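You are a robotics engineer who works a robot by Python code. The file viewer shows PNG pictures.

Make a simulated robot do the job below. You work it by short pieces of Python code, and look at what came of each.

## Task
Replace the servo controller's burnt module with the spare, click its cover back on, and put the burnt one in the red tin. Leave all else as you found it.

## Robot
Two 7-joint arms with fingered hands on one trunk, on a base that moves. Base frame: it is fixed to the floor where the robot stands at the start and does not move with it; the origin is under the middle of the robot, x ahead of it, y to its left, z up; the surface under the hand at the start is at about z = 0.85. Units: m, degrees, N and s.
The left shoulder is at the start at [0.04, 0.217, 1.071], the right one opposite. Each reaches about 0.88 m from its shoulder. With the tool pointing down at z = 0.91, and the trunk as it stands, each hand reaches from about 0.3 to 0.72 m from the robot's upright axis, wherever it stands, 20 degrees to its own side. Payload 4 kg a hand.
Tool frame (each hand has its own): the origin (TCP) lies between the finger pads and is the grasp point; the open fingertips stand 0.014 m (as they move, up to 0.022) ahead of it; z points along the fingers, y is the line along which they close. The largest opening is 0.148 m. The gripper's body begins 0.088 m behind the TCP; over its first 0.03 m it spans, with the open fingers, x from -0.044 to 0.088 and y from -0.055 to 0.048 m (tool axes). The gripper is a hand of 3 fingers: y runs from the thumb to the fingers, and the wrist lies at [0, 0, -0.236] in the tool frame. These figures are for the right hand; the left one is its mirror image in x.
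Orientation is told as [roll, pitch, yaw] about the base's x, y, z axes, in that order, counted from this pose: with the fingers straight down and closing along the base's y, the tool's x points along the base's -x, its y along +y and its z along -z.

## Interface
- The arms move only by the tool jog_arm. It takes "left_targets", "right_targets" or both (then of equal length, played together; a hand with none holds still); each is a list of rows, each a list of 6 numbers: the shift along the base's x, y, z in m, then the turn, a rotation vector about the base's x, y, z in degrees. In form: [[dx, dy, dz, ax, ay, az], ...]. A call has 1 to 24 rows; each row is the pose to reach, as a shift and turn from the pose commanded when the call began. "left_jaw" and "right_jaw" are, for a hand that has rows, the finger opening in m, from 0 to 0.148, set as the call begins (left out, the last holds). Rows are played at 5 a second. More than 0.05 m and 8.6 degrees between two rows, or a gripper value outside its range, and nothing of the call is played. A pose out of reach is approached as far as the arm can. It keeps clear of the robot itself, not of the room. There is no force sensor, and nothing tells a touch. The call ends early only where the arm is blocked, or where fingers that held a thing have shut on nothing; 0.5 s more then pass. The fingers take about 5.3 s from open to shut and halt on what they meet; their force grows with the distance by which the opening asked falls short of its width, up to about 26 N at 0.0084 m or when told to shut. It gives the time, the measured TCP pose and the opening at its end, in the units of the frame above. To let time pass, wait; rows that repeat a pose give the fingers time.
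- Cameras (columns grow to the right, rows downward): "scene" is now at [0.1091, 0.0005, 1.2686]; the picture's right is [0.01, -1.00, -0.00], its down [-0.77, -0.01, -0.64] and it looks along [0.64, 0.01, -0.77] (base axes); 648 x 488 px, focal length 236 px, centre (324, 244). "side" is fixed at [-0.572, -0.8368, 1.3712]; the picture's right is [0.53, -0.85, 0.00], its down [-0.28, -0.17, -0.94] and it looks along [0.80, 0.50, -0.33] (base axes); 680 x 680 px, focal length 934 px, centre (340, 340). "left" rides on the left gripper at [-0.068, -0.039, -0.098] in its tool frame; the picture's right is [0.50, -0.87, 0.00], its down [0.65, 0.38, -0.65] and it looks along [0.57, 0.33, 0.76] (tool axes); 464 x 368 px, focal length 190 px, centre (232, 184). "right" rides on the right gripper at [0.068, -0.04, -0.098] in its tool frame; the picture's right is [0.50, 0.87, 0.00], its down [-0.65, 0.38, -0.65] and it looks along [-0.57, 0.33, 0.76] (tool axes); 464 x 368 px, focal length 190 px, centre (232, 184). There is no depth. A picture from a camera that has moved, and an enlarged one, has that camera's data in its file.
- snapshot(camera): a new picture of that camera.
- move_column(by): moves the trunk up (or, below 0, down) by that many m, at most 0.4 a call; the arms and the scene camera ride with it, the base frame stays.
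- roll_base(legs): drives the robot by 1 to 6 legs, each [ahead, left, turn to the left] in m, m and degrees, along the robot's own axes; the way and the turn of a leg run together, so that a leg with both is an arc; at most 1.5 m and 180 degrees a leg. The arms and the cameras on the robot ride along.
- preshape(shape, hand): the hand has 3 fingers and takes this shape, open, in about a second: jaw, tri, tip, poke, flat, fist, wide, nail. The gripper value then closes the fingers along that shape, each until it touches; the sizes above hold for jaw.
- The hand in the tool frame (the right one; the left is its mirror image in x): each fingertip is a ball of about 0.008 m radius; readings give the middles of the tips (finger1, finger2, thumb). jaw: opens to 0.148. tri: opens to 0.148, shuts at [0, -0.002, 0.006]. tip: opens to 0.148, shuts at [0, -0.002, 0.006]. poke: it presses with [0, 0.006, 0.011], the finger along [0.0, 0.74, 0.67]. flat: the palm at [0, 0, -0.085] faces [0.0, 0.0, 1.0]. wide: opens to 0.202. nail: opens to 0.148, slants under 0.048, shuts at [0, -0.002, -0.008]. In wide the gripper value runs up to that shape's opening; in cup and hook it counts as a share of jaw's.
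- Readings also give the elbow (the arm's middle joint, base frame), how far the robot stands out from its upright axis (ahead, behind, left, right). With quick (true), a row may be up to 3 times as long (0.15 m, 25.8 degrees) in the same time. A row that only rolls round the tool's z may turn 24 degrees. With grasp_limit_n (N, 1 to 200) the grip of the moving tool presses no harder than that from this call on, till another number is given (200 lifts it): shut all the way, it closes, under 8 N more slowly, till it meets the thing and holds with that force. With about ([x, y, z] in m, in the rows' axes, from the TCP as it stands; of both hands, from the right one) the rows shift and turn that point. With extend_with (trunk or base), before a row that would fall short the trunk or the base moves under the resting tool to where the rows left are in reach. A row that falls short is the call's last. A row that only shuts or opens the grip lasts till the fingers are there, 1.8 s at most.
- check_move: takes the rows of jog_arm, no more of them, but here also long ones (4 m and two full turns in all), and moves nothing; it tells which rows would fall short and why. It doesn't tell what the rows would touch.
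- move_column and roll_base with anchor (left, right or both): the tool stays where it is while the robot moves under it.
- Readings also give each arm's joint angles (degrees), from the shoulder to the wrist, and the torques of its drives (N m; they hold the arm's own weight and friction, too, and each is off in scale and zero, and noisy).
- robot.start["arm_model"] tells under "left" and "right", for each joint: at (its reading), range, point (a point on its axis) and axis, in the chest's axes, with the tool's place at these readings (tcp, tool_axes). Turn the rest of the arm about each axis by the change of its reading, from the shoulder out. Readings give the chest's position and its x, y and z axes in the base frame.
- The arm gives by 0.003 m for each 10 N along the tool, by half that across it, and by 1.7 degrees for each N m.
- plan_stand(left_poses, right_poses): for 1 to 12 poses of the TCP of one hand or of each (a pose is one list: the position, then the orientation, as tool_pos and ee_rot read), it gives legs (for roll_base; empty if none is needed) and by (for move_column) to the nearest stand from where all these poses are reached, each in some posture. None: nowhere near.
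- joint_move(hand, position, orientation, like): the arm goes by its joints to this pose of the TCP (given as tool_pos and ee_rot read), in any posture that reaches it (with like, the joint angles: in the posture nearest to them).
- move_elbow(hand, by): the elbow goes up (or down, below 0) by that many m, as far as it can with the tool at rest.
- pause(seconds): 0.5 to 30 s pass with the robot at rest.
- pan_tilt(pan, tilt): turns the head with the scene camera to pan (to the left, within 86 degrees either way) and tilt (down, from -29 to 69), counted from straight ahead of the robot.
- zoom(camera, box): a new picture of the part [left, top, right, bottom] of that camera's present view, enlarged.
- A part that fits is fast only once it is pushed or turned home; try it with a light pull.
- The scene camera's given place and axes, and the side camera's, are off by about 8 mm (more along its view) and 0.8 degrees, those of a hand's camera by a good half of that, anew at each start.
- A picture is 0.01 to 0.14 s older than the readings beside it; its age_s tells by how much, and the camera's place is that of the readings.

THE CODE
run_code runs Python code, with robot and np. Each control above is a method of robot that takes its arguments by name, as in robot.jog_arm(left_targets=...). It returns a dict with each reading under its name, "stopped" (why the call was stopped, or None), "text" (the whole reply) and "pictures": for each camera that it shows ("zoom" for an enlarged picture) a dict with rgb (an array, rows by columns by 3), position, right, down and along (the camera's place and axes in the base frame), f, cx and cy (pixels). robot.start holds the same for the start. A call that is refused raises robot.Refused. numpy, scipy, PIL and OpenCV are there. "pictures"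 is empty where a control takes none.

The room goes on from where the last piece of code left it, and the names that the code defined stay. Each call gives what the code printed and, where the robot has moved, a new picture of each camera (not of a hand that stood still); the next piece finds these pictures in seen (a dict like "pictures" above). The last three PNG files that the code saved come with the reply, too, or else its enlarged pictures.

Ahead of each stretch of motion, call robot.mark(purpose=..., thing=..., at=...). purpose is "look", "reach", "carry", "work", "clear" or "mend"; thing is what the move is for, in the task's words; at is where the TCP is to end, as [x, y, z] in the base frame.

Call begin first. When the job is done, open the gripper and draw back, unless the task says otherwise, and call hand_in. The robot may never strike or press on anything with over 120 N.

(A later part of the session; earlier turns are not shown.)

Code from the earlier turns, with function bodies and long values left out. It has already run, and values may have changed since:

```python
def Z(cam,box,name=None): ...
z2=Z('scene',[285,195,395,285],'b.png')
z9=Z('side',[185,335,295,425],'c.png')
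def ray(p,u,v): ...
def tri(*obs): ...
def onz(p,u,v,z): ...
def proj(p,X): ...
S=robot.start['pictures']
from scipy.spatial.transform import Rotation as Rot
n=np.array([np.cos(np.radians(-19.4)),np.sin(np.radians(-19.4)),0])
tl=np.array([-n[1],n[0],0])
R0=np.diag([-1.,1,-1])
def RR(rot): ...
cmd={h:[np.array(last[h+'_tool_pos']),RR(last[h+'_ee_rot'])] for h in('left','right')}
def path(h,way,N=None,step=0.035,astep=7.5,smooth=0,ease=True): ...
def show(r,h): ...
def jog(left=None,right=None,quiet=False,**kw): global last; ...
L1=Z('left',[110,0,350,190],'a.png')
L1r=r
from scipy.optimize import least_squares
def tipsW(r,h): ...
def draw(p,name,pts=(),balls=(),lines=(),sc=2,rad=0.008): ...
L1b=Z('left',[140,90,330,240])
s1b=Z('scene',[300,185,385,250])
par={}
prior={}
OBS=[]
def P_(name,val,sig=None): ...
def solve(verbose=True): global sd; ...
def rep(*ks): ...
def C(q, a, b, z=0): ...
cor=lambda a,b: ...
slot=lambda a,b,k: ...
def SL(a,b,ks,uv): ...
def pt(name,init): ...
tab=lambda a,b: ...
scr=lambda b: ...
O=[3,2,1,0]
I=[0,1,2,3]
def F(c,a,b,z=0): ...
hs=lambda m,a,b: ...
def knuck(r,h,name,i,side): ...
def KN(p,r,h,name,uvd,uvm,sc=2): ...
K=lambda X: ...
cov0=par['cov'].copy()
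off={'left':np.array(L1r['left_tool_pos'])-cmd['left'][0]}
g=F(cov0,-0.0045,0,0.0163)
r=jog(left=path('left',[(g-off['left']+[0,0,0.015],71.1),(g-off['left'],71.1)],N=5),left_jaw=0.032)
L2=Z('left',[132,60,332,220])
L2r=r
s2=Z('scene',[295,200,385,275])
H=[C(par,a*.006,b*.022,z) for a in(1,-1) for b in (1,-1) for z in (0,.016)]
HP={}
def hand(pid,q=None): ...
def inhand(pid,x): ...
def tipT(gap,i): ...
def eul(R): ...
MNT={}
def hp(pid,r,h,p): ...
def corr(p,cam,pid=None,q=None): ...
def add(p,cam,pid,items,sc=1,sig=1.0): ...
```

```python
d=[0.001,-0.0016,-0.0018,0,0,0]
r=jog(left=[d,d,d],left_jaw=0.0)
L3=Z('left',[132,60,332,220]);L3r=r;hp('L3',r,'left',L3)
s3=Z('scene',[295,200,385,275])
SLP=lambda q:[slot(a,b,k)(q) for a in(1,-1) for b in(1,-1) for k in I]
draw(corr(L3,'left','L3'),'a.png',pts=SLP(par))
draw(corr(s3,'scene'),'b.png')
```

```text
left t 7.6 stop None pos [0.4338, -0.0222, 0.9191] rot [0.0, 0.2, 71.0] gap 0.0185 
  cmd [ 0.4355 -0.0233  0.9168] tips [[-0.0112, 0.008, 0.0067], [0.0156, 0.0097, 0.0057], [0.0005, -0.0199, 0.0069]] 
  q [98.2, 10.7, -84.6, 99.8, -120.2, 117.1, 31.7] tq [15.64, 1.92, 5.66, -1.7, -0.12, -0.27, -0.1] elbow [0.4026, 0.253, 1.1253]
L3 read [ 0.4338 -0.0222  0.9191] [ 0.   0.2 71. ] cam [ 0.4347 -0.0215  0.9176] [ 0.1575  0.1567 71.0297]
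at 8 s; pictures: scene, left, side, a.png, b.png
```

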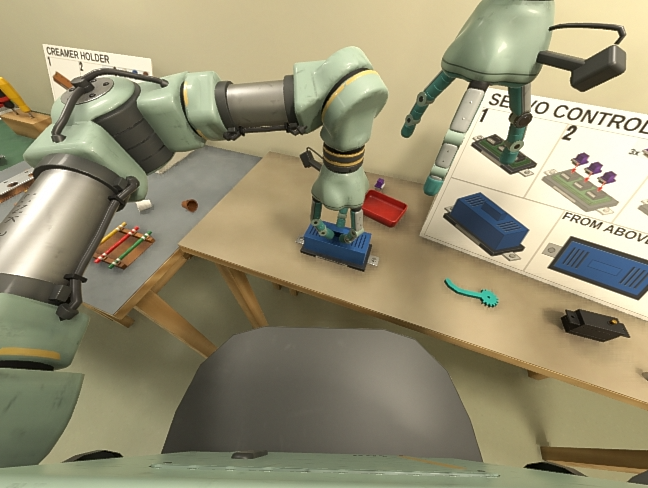

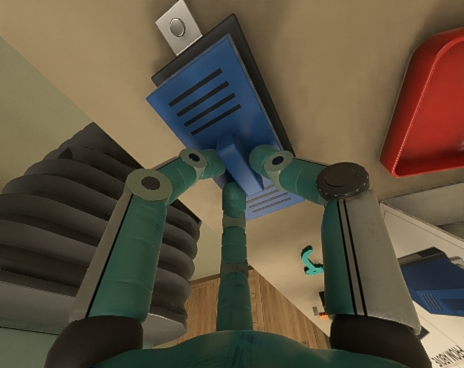

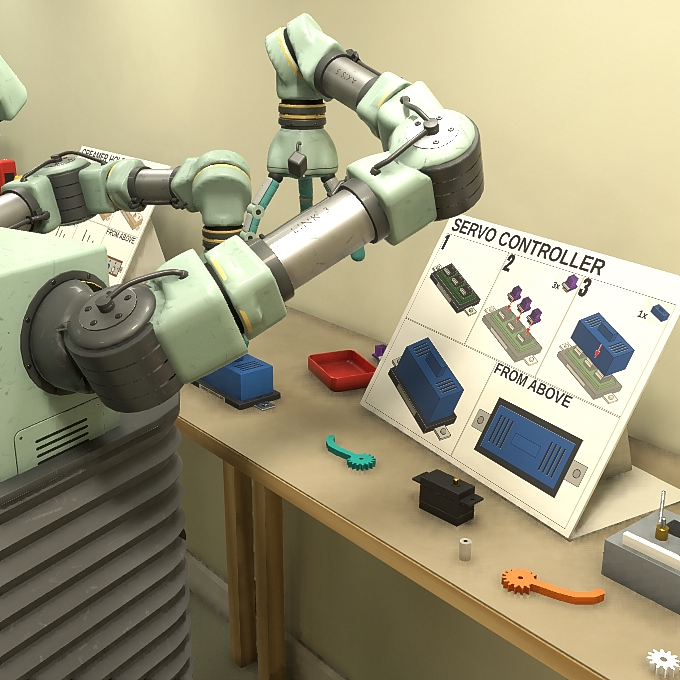

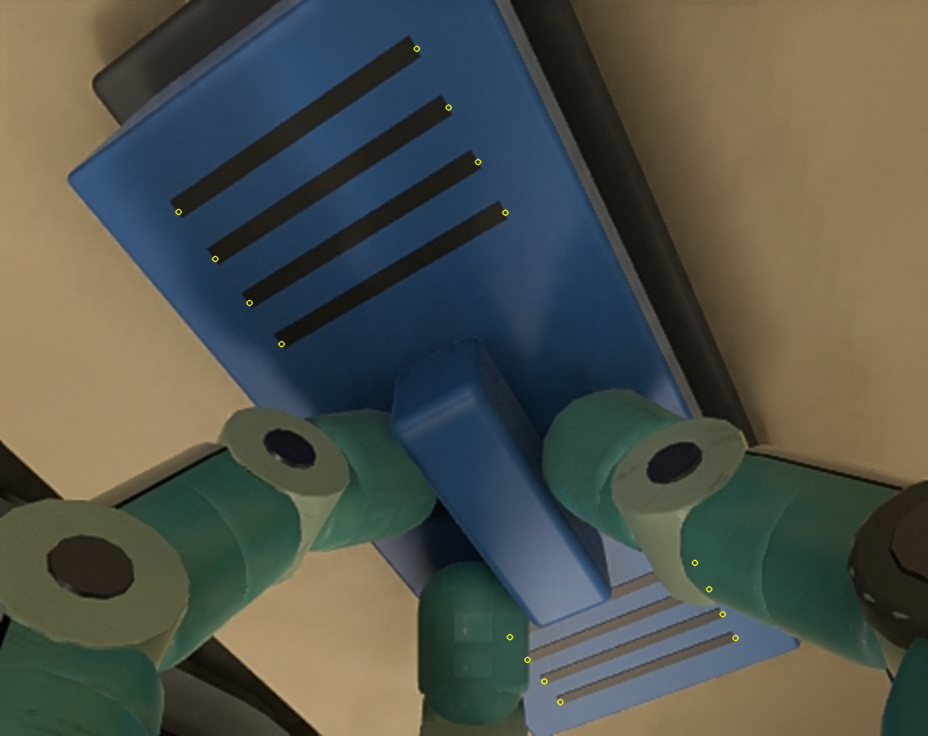

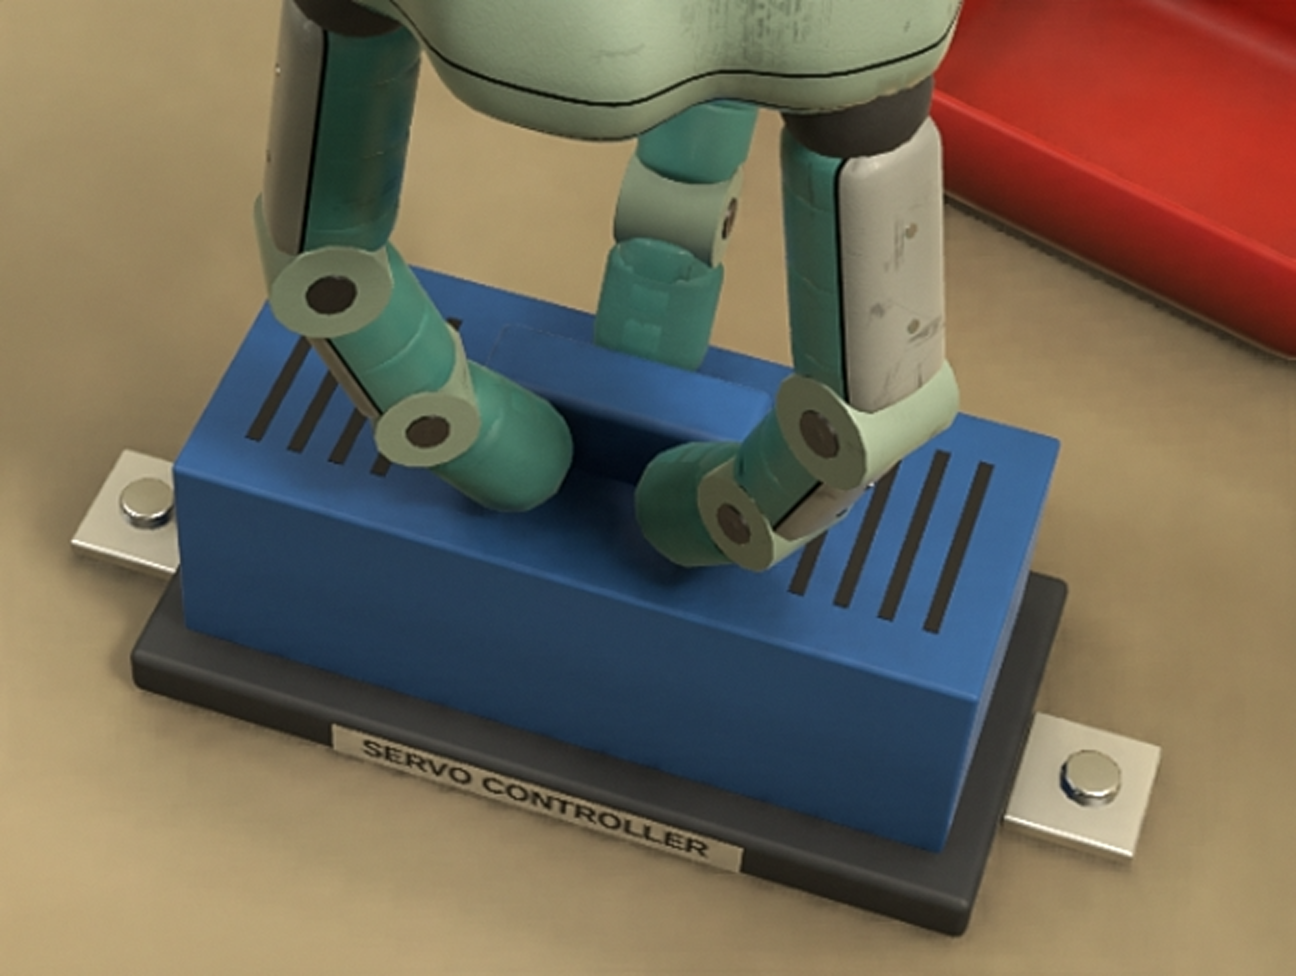

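```python
covcmd=[cmd['left'][0].copy(),cmd['left'][1].copy()]
robot.mark(purpose='work',thing="servo controller's cover",at=(cmd['left'][0]+[0,0,0.06]).tolist())
r=jog(left=[[0,0,z,0,0,0] for z in (0.002,0.005,0.008,0.012,0.018,0.026,0.036,0.048,0.06)])
L4=Z('left',[132,60,332,220]);L4r=r;hp('L4',r,'left',L4)
s4=Z('scene',[285,170,395,285])
draw(corr(L4,'left','L3'),'a.png',pts=SLP(par))
draw(corr(s4,'scene'),'b.png')
```

```text
left t 10.1 stop None pos [0.4353, -0.0232, 0.9778] rot [0.0, 0.2, 71.0] gap 0.0151 
  cmd [ 0.4355 -0.0233  0.9768] tips [[-0.0016, 0.007, 0.0055], [0.0084, 0.0082, 0.0029], [0.0, -0.0131, 0.0033]] 
  q [105.2, 10.0, -82.7, 96.0, -115.5, 121.0, 27.6] tq [16.4, 2.55, 5.99, -1.86, 0.06, 0.19, -0.12] elbow [0.3919, 0.25, 1.1721]
L4 read [ 0.4353 -0.0232  0.9778] [ 0.   0.2 71. ] cam [ 0.4343 -0.0236  0.9783] [ 0.1055  0.221  71.0333]
at 10 s; pictures: scene, left, side, a.png, b.png
```

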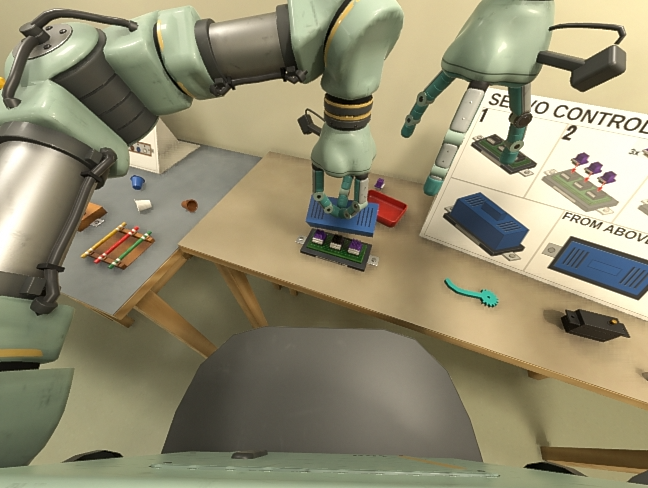

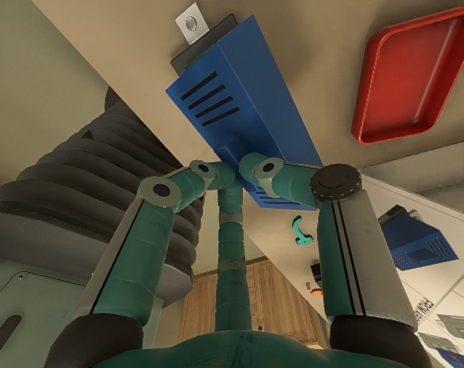

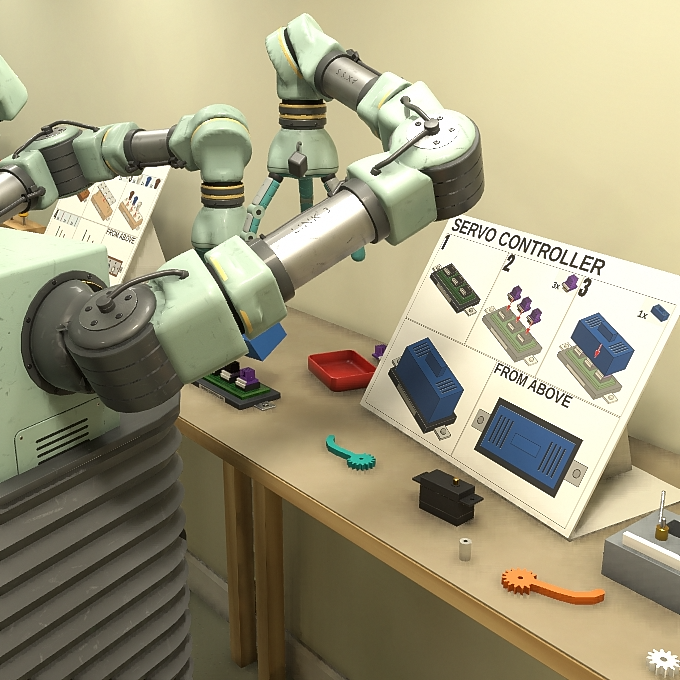

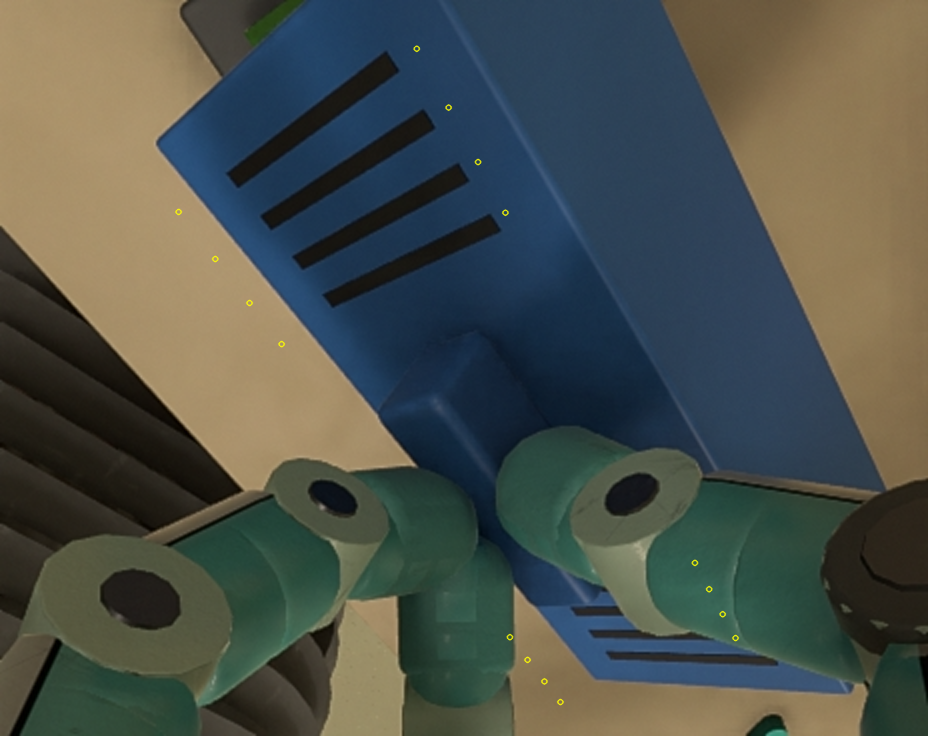

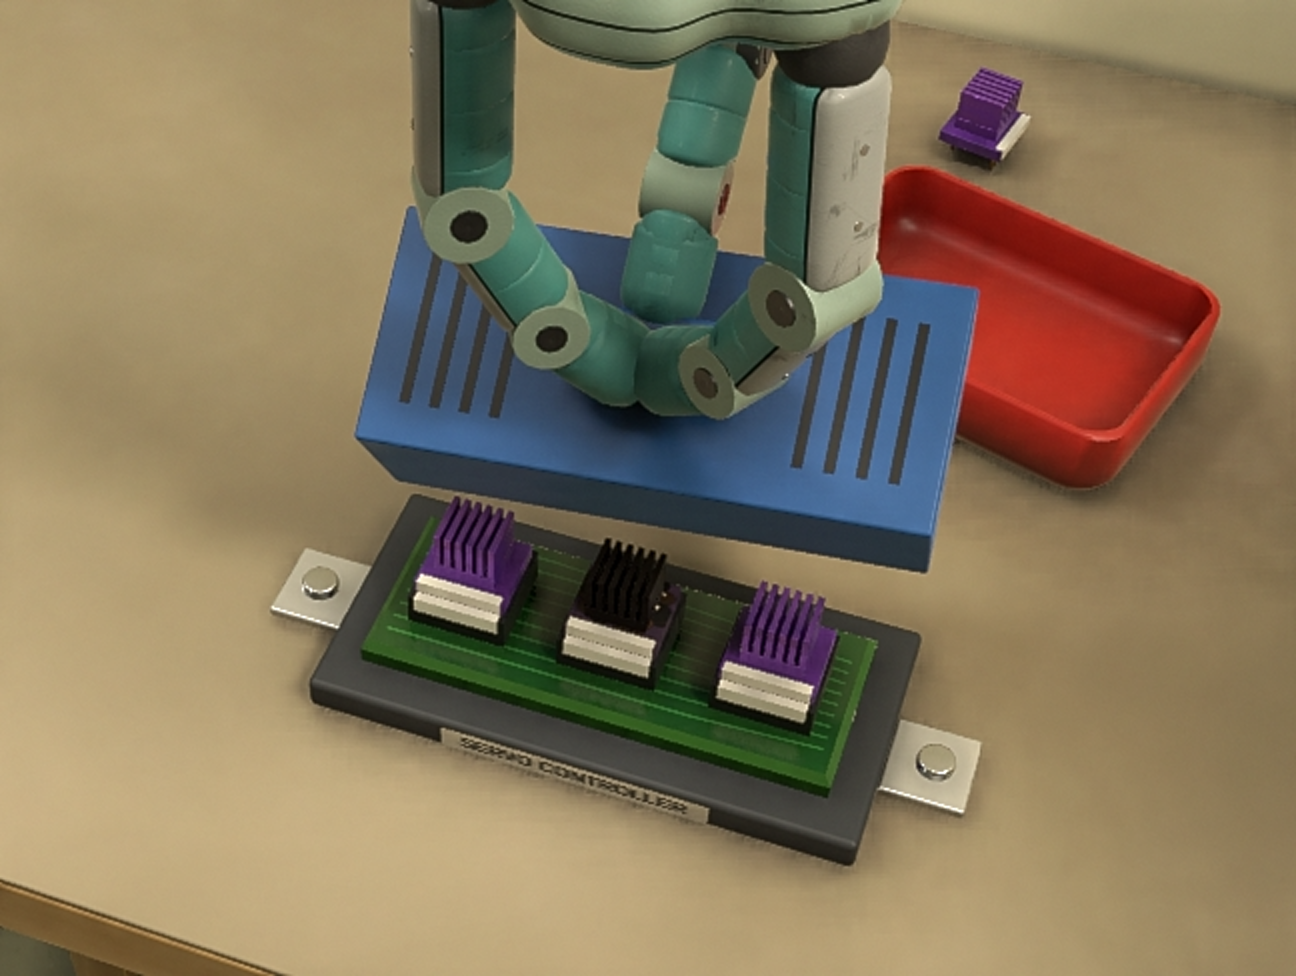

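```python
q0=dict(par);q0['cov']=np.zeros(4)
def fitpose(views,x0,q=q0):
    V=[(p,np.array([f(q) if callable(f) else f for f,_ in it]),(np.array([u for _,u in it],float)+0.5)/sc) for p,it,sc in views]
    def res(x):
        R=Rot.from_euler('xyz',x[3:],degrees=True).as_matrix()
        return np.concatenate([(proj(p,X@R.T+x[:3])-uv).ravel() for p,X,uv in V])
    s=least_squares(res,np.array(x0,float),x_scale=[.001]*3+[1]*3);return s.x,np.sqrt((s.fun**2).mean())
v1=(corr(L4,'left','L4'),[(cor(-1,1),(156,143)),(cor(-1,-1),(595,680))]+SL(-1,1,O,[(231,180),(266,222),(297,262),(327,301)])+SL(1,1,O,[(393,61),(430,119),(464,171),(497,222)])+SL(-1,-1,O,[(608,655),(591,634),(573,611)])+SL(1,-1,O,[(776,661)]),2)
v2=(corr(s4,'scene'),[(cor(-1,1),(355,436)),(cor(-1,-1),(931,536)),(cor(1,-1),(979,289)),(cor(1,1),(407,206))],2)
x0=[0.44,-0.024,0.96,0,-25,-15]
cp,e=fitpose([v1],x0);print(cp,e,fitpose([v2],x0))
L4b=Z('left',[132,60,332,220]);Rc=Rot.from_euler('xyz',cp[3:],degrees=True).as_matrix()
draw(corr(L4b,'left','L4'),'a.png',pts=np.array(SLP(q0))@Rc.T+cp[:3])
print('tips in cover frame',(tipsW(L4r,'left')-cp[:3])@Rc)
```

```text
[  0.4441  -0.028    0.9578  -3.6559 -30.9198 -12.9582] 0.3157739843417594 (array([  0.4422,  -0.0282,   0.9594,  -3.6402, -31.6856, -12.8547]), np.float64(0.19485358821828483))
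tips in cover frame [[-0.0067  0.0037  0.0212]
 [-0.0072 -0.0063  0.024 ]
 [ 0.0115  0.0006  0.0127]]
at 10 s; pictures: a.png
```

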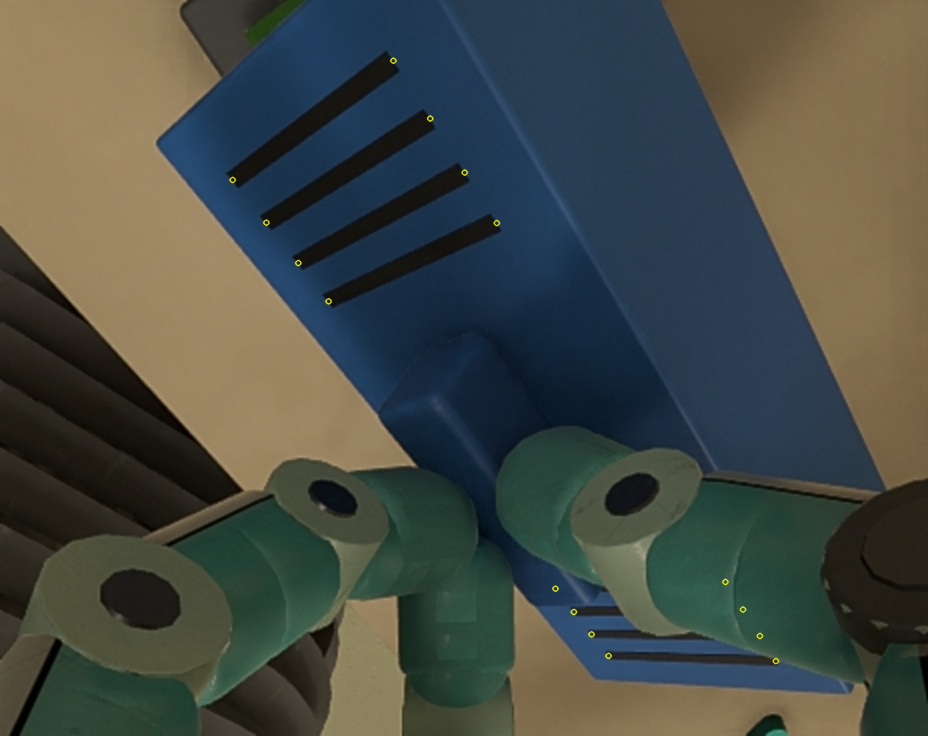

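```python
P_('covh',[0.039]);P_('tz',[0.85])
cb=lambda a,b:(lambda q:C(q,a*q['covd'][0],b*q['covd'][1],-q['covh'][0]))
add(z9,'side','D0',[(cb(-1,-1),(350,469)),(cb(1,-1),(547,413))],1,1.5)
add(s2,'scene','S2',[(cb(-1,-1),(941,852)),(cb(-1,1),(183,627))],2,1)
tabb=lambda a,b:(lambda q:np.r_[tab(a,b)(q)[:2],q['tz'][0]])
add(z9,'side','D0',[(tabb(-1,-1),(479,533)),(tabb(1,-1),(565,509))],1,1.5)
solve();rep('cov','covh','tz')
o,Rh=hand('L4')
tgt=np.r_[(0.43*n+0.32*tl)[:2],par['tz'][0]+par['covh'][0]]
Rt=Rot.from_euler('z',-17,degrees=True).as_matrix();D=Rt@Rc.T
endp=tgt+D@(o-cp[:3])+(cmd['left'][0]-o);endR=D@cmd['left'][1];print(tgt,endp,eul(endR))
half=Rot.from_rotvec(Rot.from_matrix(D).as_rotvec()*0.35).as_matrix()@cmd['left'][1]
c0=cmd['left'][0]
way=[(np.r_[c0[:2]*0.7+endp[:2]*0.3,c0[2]+0.004],half),(np.r_[c0[:2]*0.1+endp[:2]*0.9,c0[2]-0.015],endR),(endp+[0,0,0.025],endR),(endp+[0,0,0.008],endR)]
rows=path('left',way,N=19,smooth=2,step=0.015,astep=3)
rows=np.vstack([rows,rows[-1]+[0,0,-.004,0,0,0],rows[-1]+[0,0,-.007,0,0,0],rows[-1]+[0,0,-.0085,0,0,0]])
B=np.array([[a*.0275,b*.0645,-par['covh'][0]] for a in(1,-1) for b in(1,-1)])@Rc.T+cp[:3]-o
for w in rows:
    X=o+w[:3]+Rot.from_rotvec(w[3:],degrees=True).apply(B);print(w,round(X[:,2].min(),4),round((X@tl).min(),3))
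print(robot.check_move(left_targets=rows.tolist())['text'])
```

```text
[('L1', 0.5, 1.1), ('L1', 0.4, 0.6), ('S1', 0.4, 1.3), ('R0', 0.6, 1.3), ('L0', 0.5, 1.1), ('D0', 0.5, 1.5), ('S0', 0.6, 1.5), ('S0', 0.2, 0.3), ('D0', 0.4, 0.6), ('R0', 0.4, 0.7), ('L1', 0.8, 1.8), ('S1', 0.8, 1.4), ('L2', 0.3, 0.9), ('S2', 0.5, 1.1), ('S2', 0.6, 1.1), ('D0', 0.3, 0.5), ('S2', 0.6, 1.0), ('D0', 0.9, 1.4)]
cov [  0.4396  -0.0245   0.9009 -18.9388] +- [0.0005 0.0005 0.0006 0.1706]
covh [0.04] +- [0.0003]
tz [0.8505] +- [0.0007]
[0.5119 0.159  0.8905] [0.5146 0.1595 0.9119] [31.1089 -0.5923 67.9047]
[ 0.0025  0.0058  0.0004  0.4203  1.0637 -0.1086] 0.9063 0.06
[ 0.0075  0.0173  0.0013  1.261   3.1912 -0.3259] 0.9073 0.073
[ 0.0124  0.0288  0.0021  2.1017  5.3186 -0.5432] 0.9083 0.085
[ 0.0174  0.0403  0.0022  2.9274  7.4082 -0.7566] 0.9087 0.098
[ 0.0224  0.0519  0.002   3.7489  9.4872 -0.9689] 0.909 0.111
[ 0.0274  0.0634  0.001   4.5485 11.5108 -1.1756] 0.9084 0.123
[ 0.0324  0.0749 -0.0002  5.3444 13.5249 -1.3812] 0.9078 0.136
[ 0.0373  0.0863 -0.0018  6.1291 15.5106 -1.584 ] 0.9069 0.148
[ 0.0423  0.0978 -0.0034  6.9119 17.4916 -1.7864] 0.906 0.161
[ 0.0472  0.1092 -0.0054  7.6845 19.447  -1.9861] 0.9048 0.174
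[ 0.0521  0.1206 -0.0074  8.4572 21.4023 -2.1857] 0.9038 0.186
[ 0.057   0.1319 -0.0099  9.1935 23.2658 -2.3761] 0.9022 0.199
[ 0.0619  0.1432 -0.0125  9.9179 25.099  -2.5633] 0.9006 0.211
[ 0.0667  0.1543 -0.0161 10.5721 26.7545 -2.7323] 0.8979 0.223
[ 0.0713  0.165  -0.0207 11.145  28.2043 -2.8804] 0.8943 0.235
[ 0.0752  0.1741 -0.028  11.4357 28.94   -2.9555] 0.8874 0.245
[ 0.078   0.1804 -0.0385 11.4357 28.94   -2.9555] 0.8769 0.252
[ 0.079   0.1828 -0.0506 11.4357 28.94   -2.9555] 0.8648 0.254
[ 0.079   0.1828 -0.0569 11.4357 28.94   -2.9555] 0.8585 0.254
[ 0.079   0.1828 -0.0609 11.4357 28.94   -2.9555] 0.8545 0.254
[ 0.079   0.1828 -0.0639 11.4357 28.94   -2.9555] 0.8515 0.254
[ 0.079   0.1828 -0.0654 11.4357 28.94   -2.9555] 0.85 0.254
every row is in reach
left fingertips at the last pose, as now bent (base frame): [[0.507, 0.165, 0.912], [0.503, 0.155, 0.915], [0.523, 0.156, 0.904]]
at 10 s; pictures: scene, side
```

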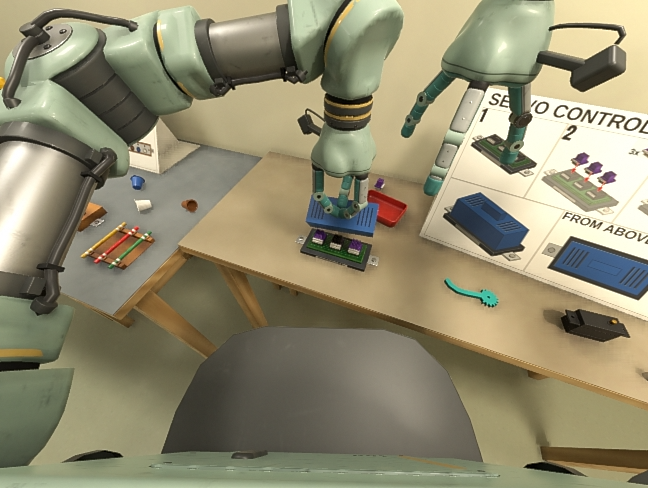

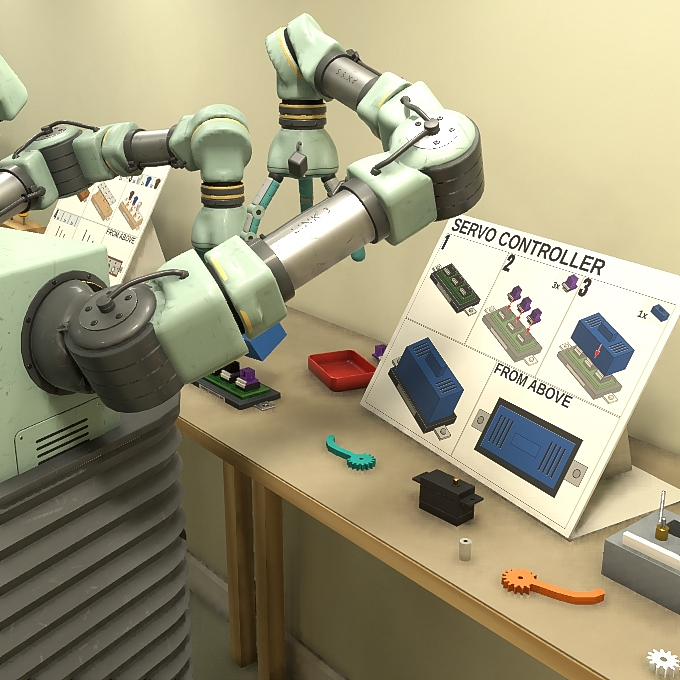

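```python
robot.mark(purpose='carry',thing="servo controller's cover",at=endp.tolist())
r=jog(left=rows)
L5=Z('left',[132,60,332,220]);L5r=r;hp('L5',r,'left',L5)
s5=Z('scene',[205,160,315,250])
draw(corr(L5,'left','L4'),'a.png',pts=np.array(SLP(q0))@Rc.T+cp[:3],sc=1.5)
BOX=np.array([[a*.0275,b*.0645,z] for a in(1,-1) for b in(1,-1) for z in(0,-.04)])
draw(corr(s5,'scene'),'b.png',pts=BOX@Rt.T+tgt)
```

```text
left t 14.8 stop None pos [0.515, 0.1599, 0.9173] rot [31.0, -0.7, 67.8] gap 0.0147 
  cmd [0.5146 0.1595 0.9114] tips [[-0.0029, 0.0058, 0.0051], [0.0101, 0.0071, 0.0046], [0.0, -0.0153, 0.0041]] 
  q [106.7, 11.9, -118.6, 58.2, -107.1, 138.9, -35.2] tq [16.6, 0.48, 2.89, -4.06, 0.1, -0.07, -0.01] elbow [0.3914, 0.2665, 1.1632]
L5 read [0.515  0.1599 0.9173] [31.  -0.7 67.8] cam [0.5153 0.1602 0.9146] [31.0646 -0.6499 67.81  ]
at 15 s; pictures: scene, left, side, a.png, b.png
```

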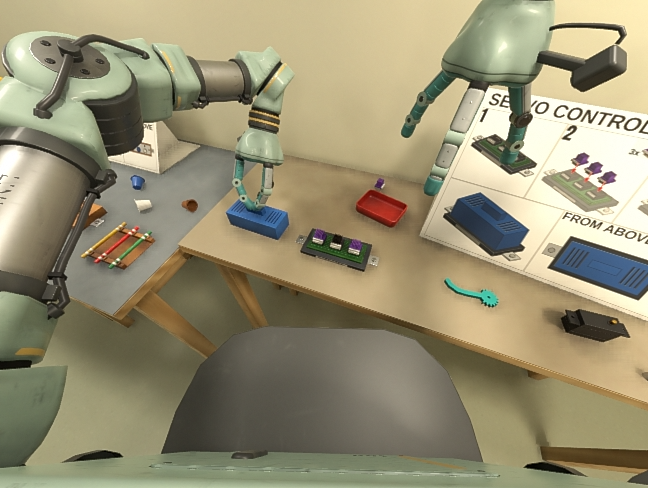

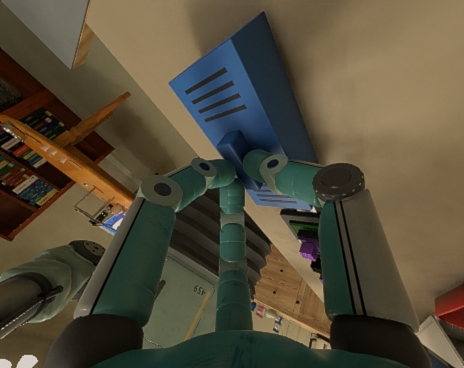

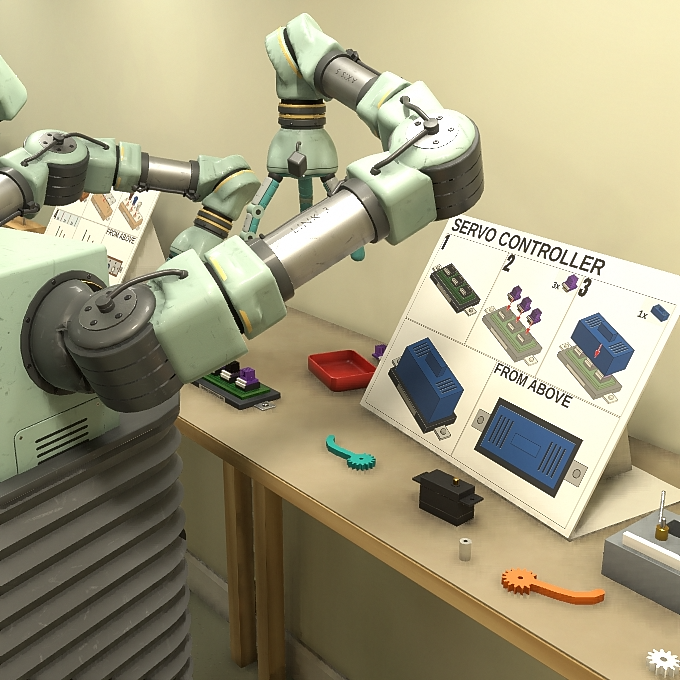

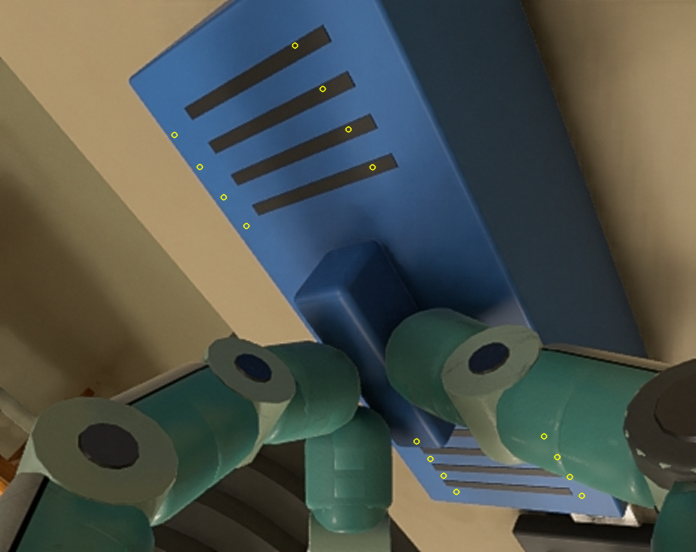

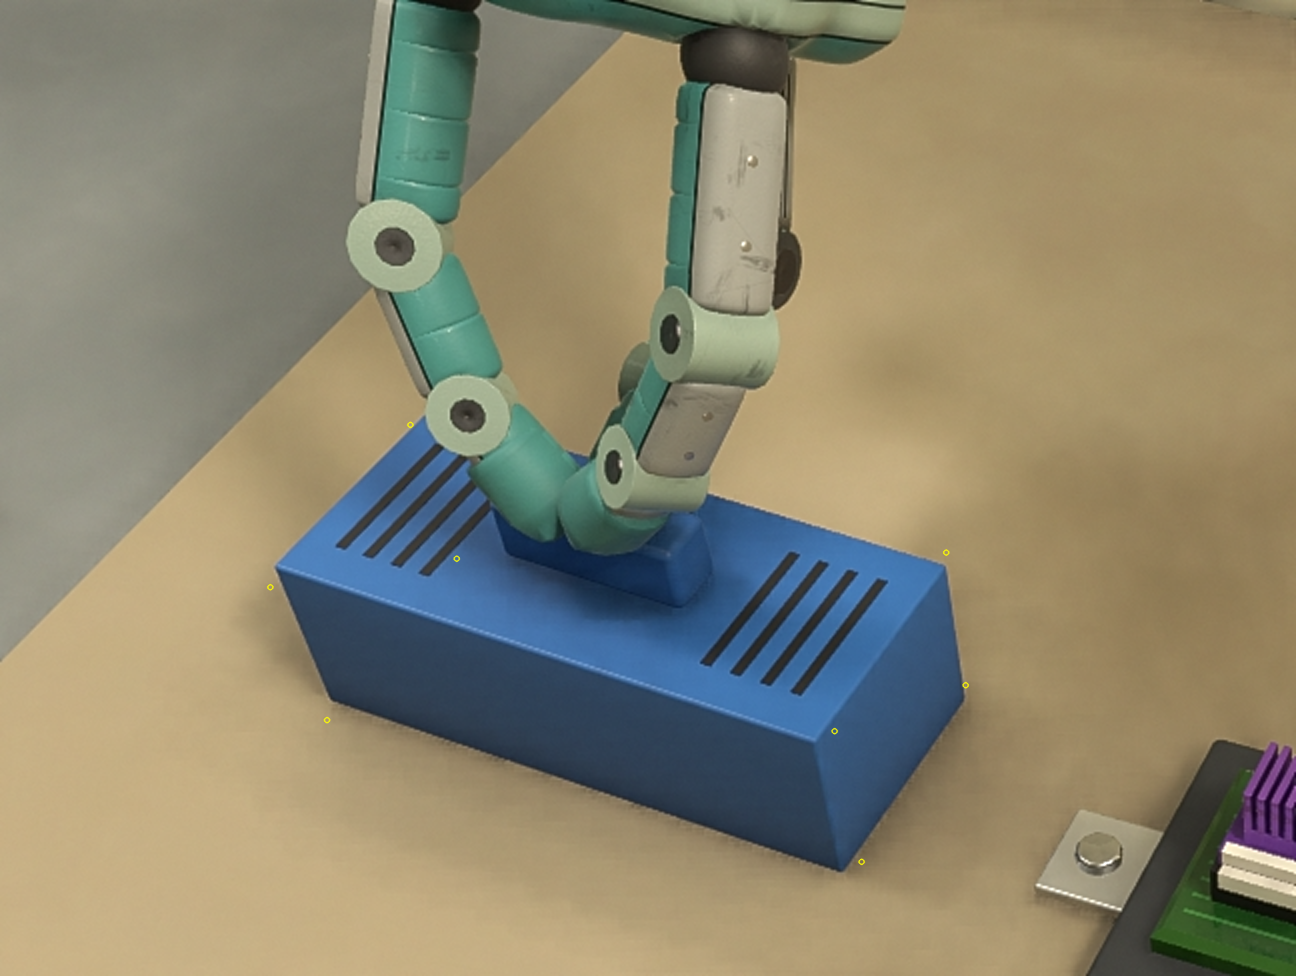

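```python
v1=(corr(L5,'left','L5'),[(cor(-1,1),(128,79)),(cor(-1,-1),(432,499))]+SL(-1,1,O,[(188,113),(212,147),(235,179),(255,210)])+SL(1,1,O,[(327,33),(351,78),(374,121),(395,160)])+SL(-1,-1,O,[(444,482),(433,467),(423,451)])+SL(1,-1,O,[(570,492)]),1.5)
v2=(corr(s5,'scene'),[(cor(-1,1),(275,567)),(cor(-1,-1),(815,743)),(cor(1,-1),(946,565)),(cb(-1,1),(331,699)),(cb(-1,-1),(843,873)),(cb(1,-1),(966,699))],2)
q0=dict(par);q0['cov']=np.zeros(4)
x0=[0.51,0.16,0.89,0,0,-20];print(fitpose([v1],x0,q0),fitpose([v2],x0,q0),L5r['chest position'],s5['position'])
m1=Z('scene',[308,220,368,265]);draw(m1,'a.png')
m2=Z('side',[205,355,270,405]);draw(m2,'b.png',sc=1.5)
m3=Z('right',[250,95,330,165]);draw(m3,'c.png')
hp('R0b',L5r,'right',m3)
```

```text
(array([  0.5138,   0.1598,   0.8914,   0.0122,  -0.1309, -21.445 ]), np.float64(0.35899820280677197)) (array([  0.511 ,   0.1584,   0.8921,   0.0412,  -0.288 , -21.3274]), np.float64(0.21910022186474715)) [0.0056, 0.0001, 1.0714] [ 0.1092 -0.      1.2689]
R0b read [ 0.4211 -0.1652  1.0951] [0.2 0.2 0. ] cam [ 0.4217 -0.1642  1.0943] [0.0102 0.1191 0.0486]
at 15 s; pictures: a.png, b.png, c.png
```

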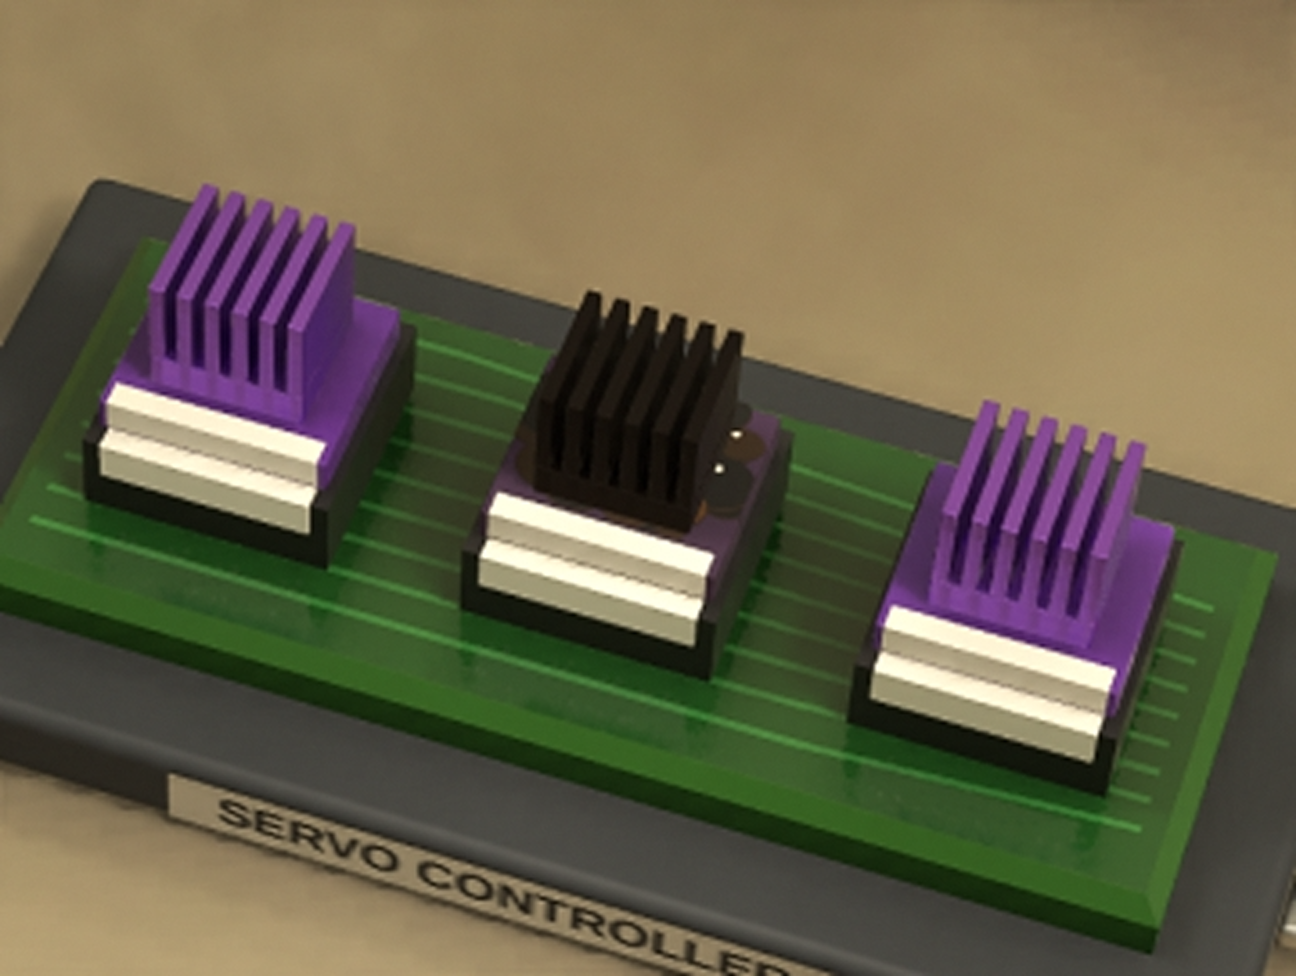

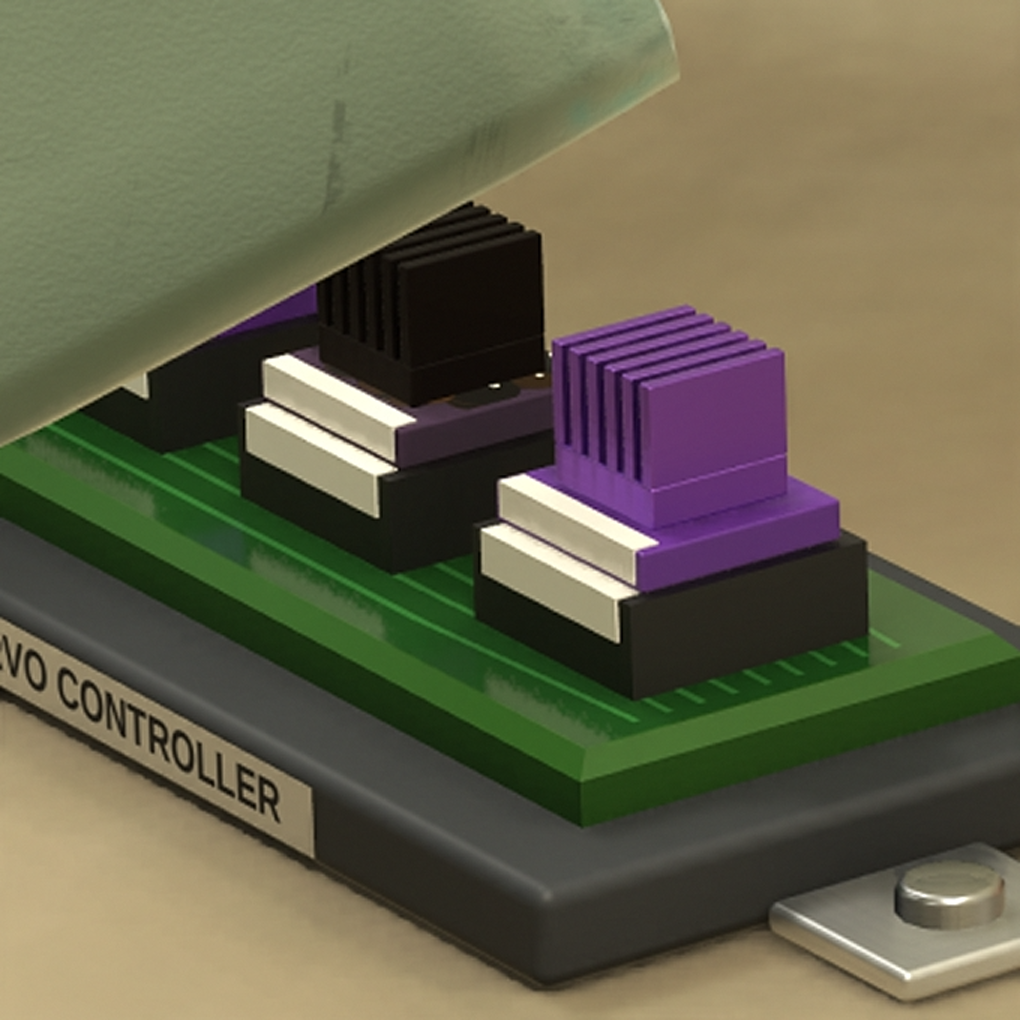

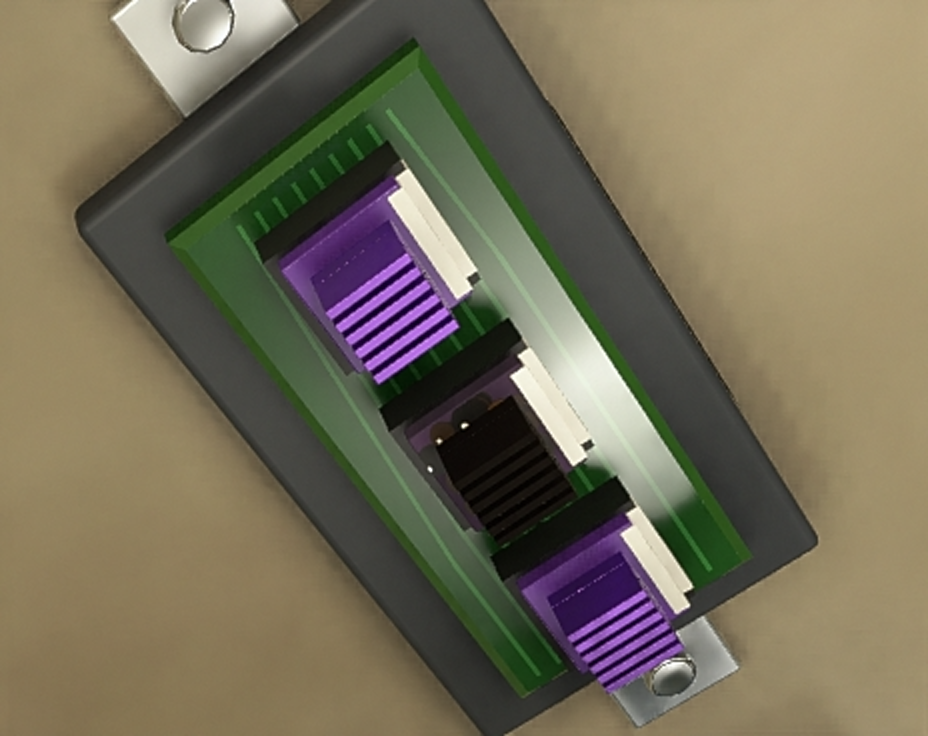

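```python
P_('mod',[0.0,0.0,-0.008,0.036],[.001,.001,1,1]);P_('brd',[0.012,0.0105,-0.015,-0.019]);P_('str',[-0.0122,-0.0098,0.010,-0.0148,-0.0185]);P_('sock',[0.0135,0.0115,-0.028])
def MC(q,k):
    if isinstance(k,str): return q[k]
    m=q['mod'];return np.r_[C(q,m[0],m[1]+k*m[3],m[2]),q['cov'][3]]
# points in the module's own frame
mH=lambda a,b:(lambda q:np.array([a*q['hs'][0],b*q['hs'][1],0]))
mB=lambda a,b,t:(lambda q:np.array([a*q['brd'][0],b*q['brd'][1],q['brd'][2 if t else 3]]))
mS=lambda w,b:(lambda q:np.array([q['str'][1 if w==0 else 0],b*q['str'][2],q['str'][4 if w==2 else 3]]))
mK=lambda a,b,t:(lambda q:np.array([a*q['sock'][0],b*q['sock'][1],q['brd'][3] if t else q['sock'][2]]))
def M(k,items): return [((lambda q,f=f:F(MC(q,k),*f(q))),uv) for f,uv in items if uv is not None]
def HS(fl,fr,br,bl): return [(mH(-1,1),fl),(mH(-1,-1),fr),(mH(1,-1),br),(mH(1,1),bl)]
def ST(*uv): return [(mS(i//2,1-2*(i%2)),u) for i,u in enumerate(uv)]
add(m1,'scene','S5',M(1,HS((148,289),(304,329),(356,226),(203,184))+ST((118,382),(326,440),(109,401),(319,459),(108,424),(317,484))+[(mB(1,-1,1),(400,309)),(mK(-1,1,0),(85,497)),(mK(-1,-1,0),(328,568))])
 +M(0,HS((535,398),(696,443),(746,333),(586,290))+ST((497,491),(714,552),(490,510),(707,572),(487,535),(704,597))+[(mK(-1,1,0),(461,607)),(mK(-1,-1,0),(711,679))])
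 +M(-1,HS((943,515),(1106,559),(1146,445),(984,400))+ST((892,606),(1116,670),(885,626),(1111,691),(879,649),(1105,715))+[(mB(1,-1,1),(1174,525)),(mB(1,1,1),(935,463)),(mK(-1,1,0),(848,720)),(mK(-1,-1,0),(1106,795))]),2,1.2)
add(m2,'side','D0',M(-1,HS((553,340),(648,385),(785,350),(690,305))+ST((523,474),(659,542),(499,483),(636,549),(499,521),(636,586))+[(mB(1,-1,1),(839,499)),(mB(1,-1,0),(839,540)),(mB(-1,-1,0),(640,592)),(mK(-1,1,0),(476,616)),(mK(-1,-1,0),(634,699)),(mK(1,-1,0),(868,633)),(mK(1,-1,1),(867,539))])
 +M(0,HS(None,(408,265),(542,233),None)+ST(None,None,(263,362),(395,426),(263,399),(395,463))),1.5,1.5)
add(m3,'right','R0b',M(-1,HS((459,327),(409,254),(327,312),(378,383)))+M(1,HS((683,652),(642,591),(568,635),(609,693)))+M(0,HS((575,494),None,None,(497,543)))+[(tab(-1,1),(739,668)),(tab(1,1),(640,728)),(tab(1,-1),(111,18))],2,1)
print(m2['position'],z9['position'])
solve();rep('cov','mod','hs','brd','str','sock','sp','tz','cam_right')
print(MC(par,0))
```

```text
[-0.572  -0.8368  1.3712] [-0.572  -0.8368  1.3712]
[('L1', 0.5, 1.0), ('L1', 0.4, 0.6), ('S1', 0.3, 1.1), ('R0', 0.6, 1.7), ('L0', 0.5, 1.1), ('D0', 0.5, 1.6), ('S0', 0.6, 1.5), ('S0', 0.3, 0.4), ('D0', 0.5, 1.0), ('R0', 0.5, 1.1), ('L1', 0.9, 1.9), ('S1', 0.9, 1.5), ('L2', 0.3, 0.9), ('S2', 0.4, 1.1), ('S2', 0.6, 1.0), ('D0', 0.5, 0.8), ('S2', 0.6, 1.0), ('D0', 1.0, 1.5), ('S5', 0.6, 2.2), ('D0', 0.8, 2.4), ('R0b', 0.9, 2.2)]
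cov [  0.4397  -0.0245   0.9009 -18.8602] +- [0.0005 0.0005 0.0006 0.1574]
mod [ 0.0002  0.0001 -0.0064  0.0399] +- [0.0002 0.0003 0.0002 0.0001]
hs [0.0074 0.0079] +- [0.0001 0.0001]
brd [ 0.0107  0.0117 -0.0142 -0.0181] +- [0.0002 0.0002 0.0002 0.0002]
str [-0.0112 -0.0086  0.0111 -0.0139 -0.0176] +- [0.0001 0.0001 0.0001 0.0001 0.0001]
sock [ 0.013   0.0129 -0.0275] +- [0.0001 0.0001 0.0002]
sp [ 0.6673 -0.1476  0.8759 58.8065] +- [0.0013 0.001  0.001  0.6503]
tz [0.8506] +- [0.0007]
cam_right [-0.0003  0.0035 -0.0028 -0.294   0.1156 -0.1589] +- [0.0012 0.0015 0.0012 0.1999 0.159  0.1699]
[  0.4399  -0.0245   0.8945 -18.8602]
at 15 s; pictures: none, as the robot has not moved
```

```python
cv=np.array([0.5135,0.1596,0.8912,-21.4])
hov=F(cv,-0.0118,0,0.045)
robot.mark(purpose='clear',thing="servo controller's cover",at=hov.tolist())
r=jog(left=[[0,0,0.001,0,0,0],[0,0,0.002,0,0,0],[0,0,0.003,0,0,0]],left_jaw=0.036)
c0=cmd['left'][0]
r=jog(left=path('left',[(c0+[0.003,-0.001,0.016],None),(hov,68.6)],N=10,smooth=1,step=0.01,astep=5),left_jaw=0.098)
for yaw in (-48.9,131.1):
    rr=[path('right',[([0.44,-0.0245,0.895],yaw)],N=1)[0].tolist()]
    for p in ([0.667,-0.148,0.93],[0.667,-0.148,0.876]): rr.append(list(np.array(p)-cmd['right'][0])+[0,0,yaw+77.7])
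    print(yaw,robot.check_move(right_targets=rr)['text'])
```

```text
left t 16.0 stop None pos [0.5134, 0.1592, 0.9171] rot [31.1, -0.7, 67.8] gap 0.0366 
  cmd [0.5146 0.1595 0.9144] tips [[-0.0237, 0.0134, 0.0055], [0.0227, 0.0133, 0.0059], [0.0007, -0.0247, 0.0046]] 
  q [106.9, 11.8, -118.7, 58.0, -107.0, 139.1, -35.4] tq [18.22, 1.42, 2.44, -3.02, -0.01, 0.04, -0.08] elbow [0.3918, 0.2621, 1.1636]
left t 18.5 stop None pos [0.503, 0.164, 0.9372] rot [0.0, 0.1, 68.3] gap 0.1002 
  cmd [0.5025 0.1639 0.9362] tips [[-0.0493, 0.0281, 0.0062], [0.0493, 0.0286, 0.0063], [-0.0002, -0.0564, 0.0058]] 
  q [104.5, 34.7, -92.2, 97.8, -116.0, 115.6, 3.3] tq [16.37, 0.12, 5.56, -1.73, 0.09, 0.04, -0.1] elbow [0.3499, 0.4003, 1.1482]
-48.9 every row is in reach
right fingertips at the last pose, as now bent (base frame): [[0.583, -0.146, 0.871], [0.708, -0.078, 0.871], [0.705, -0.22, 0.871]]
131.1 every row is in reach
right fingertips at the last pose, as now bent (base frame): [[0.747, -0.15, 0.871], [0.623, -0.218, 0.871], [0.626, -0.076, 0.871]]
at 19 s; pictures: scene, left, side
```

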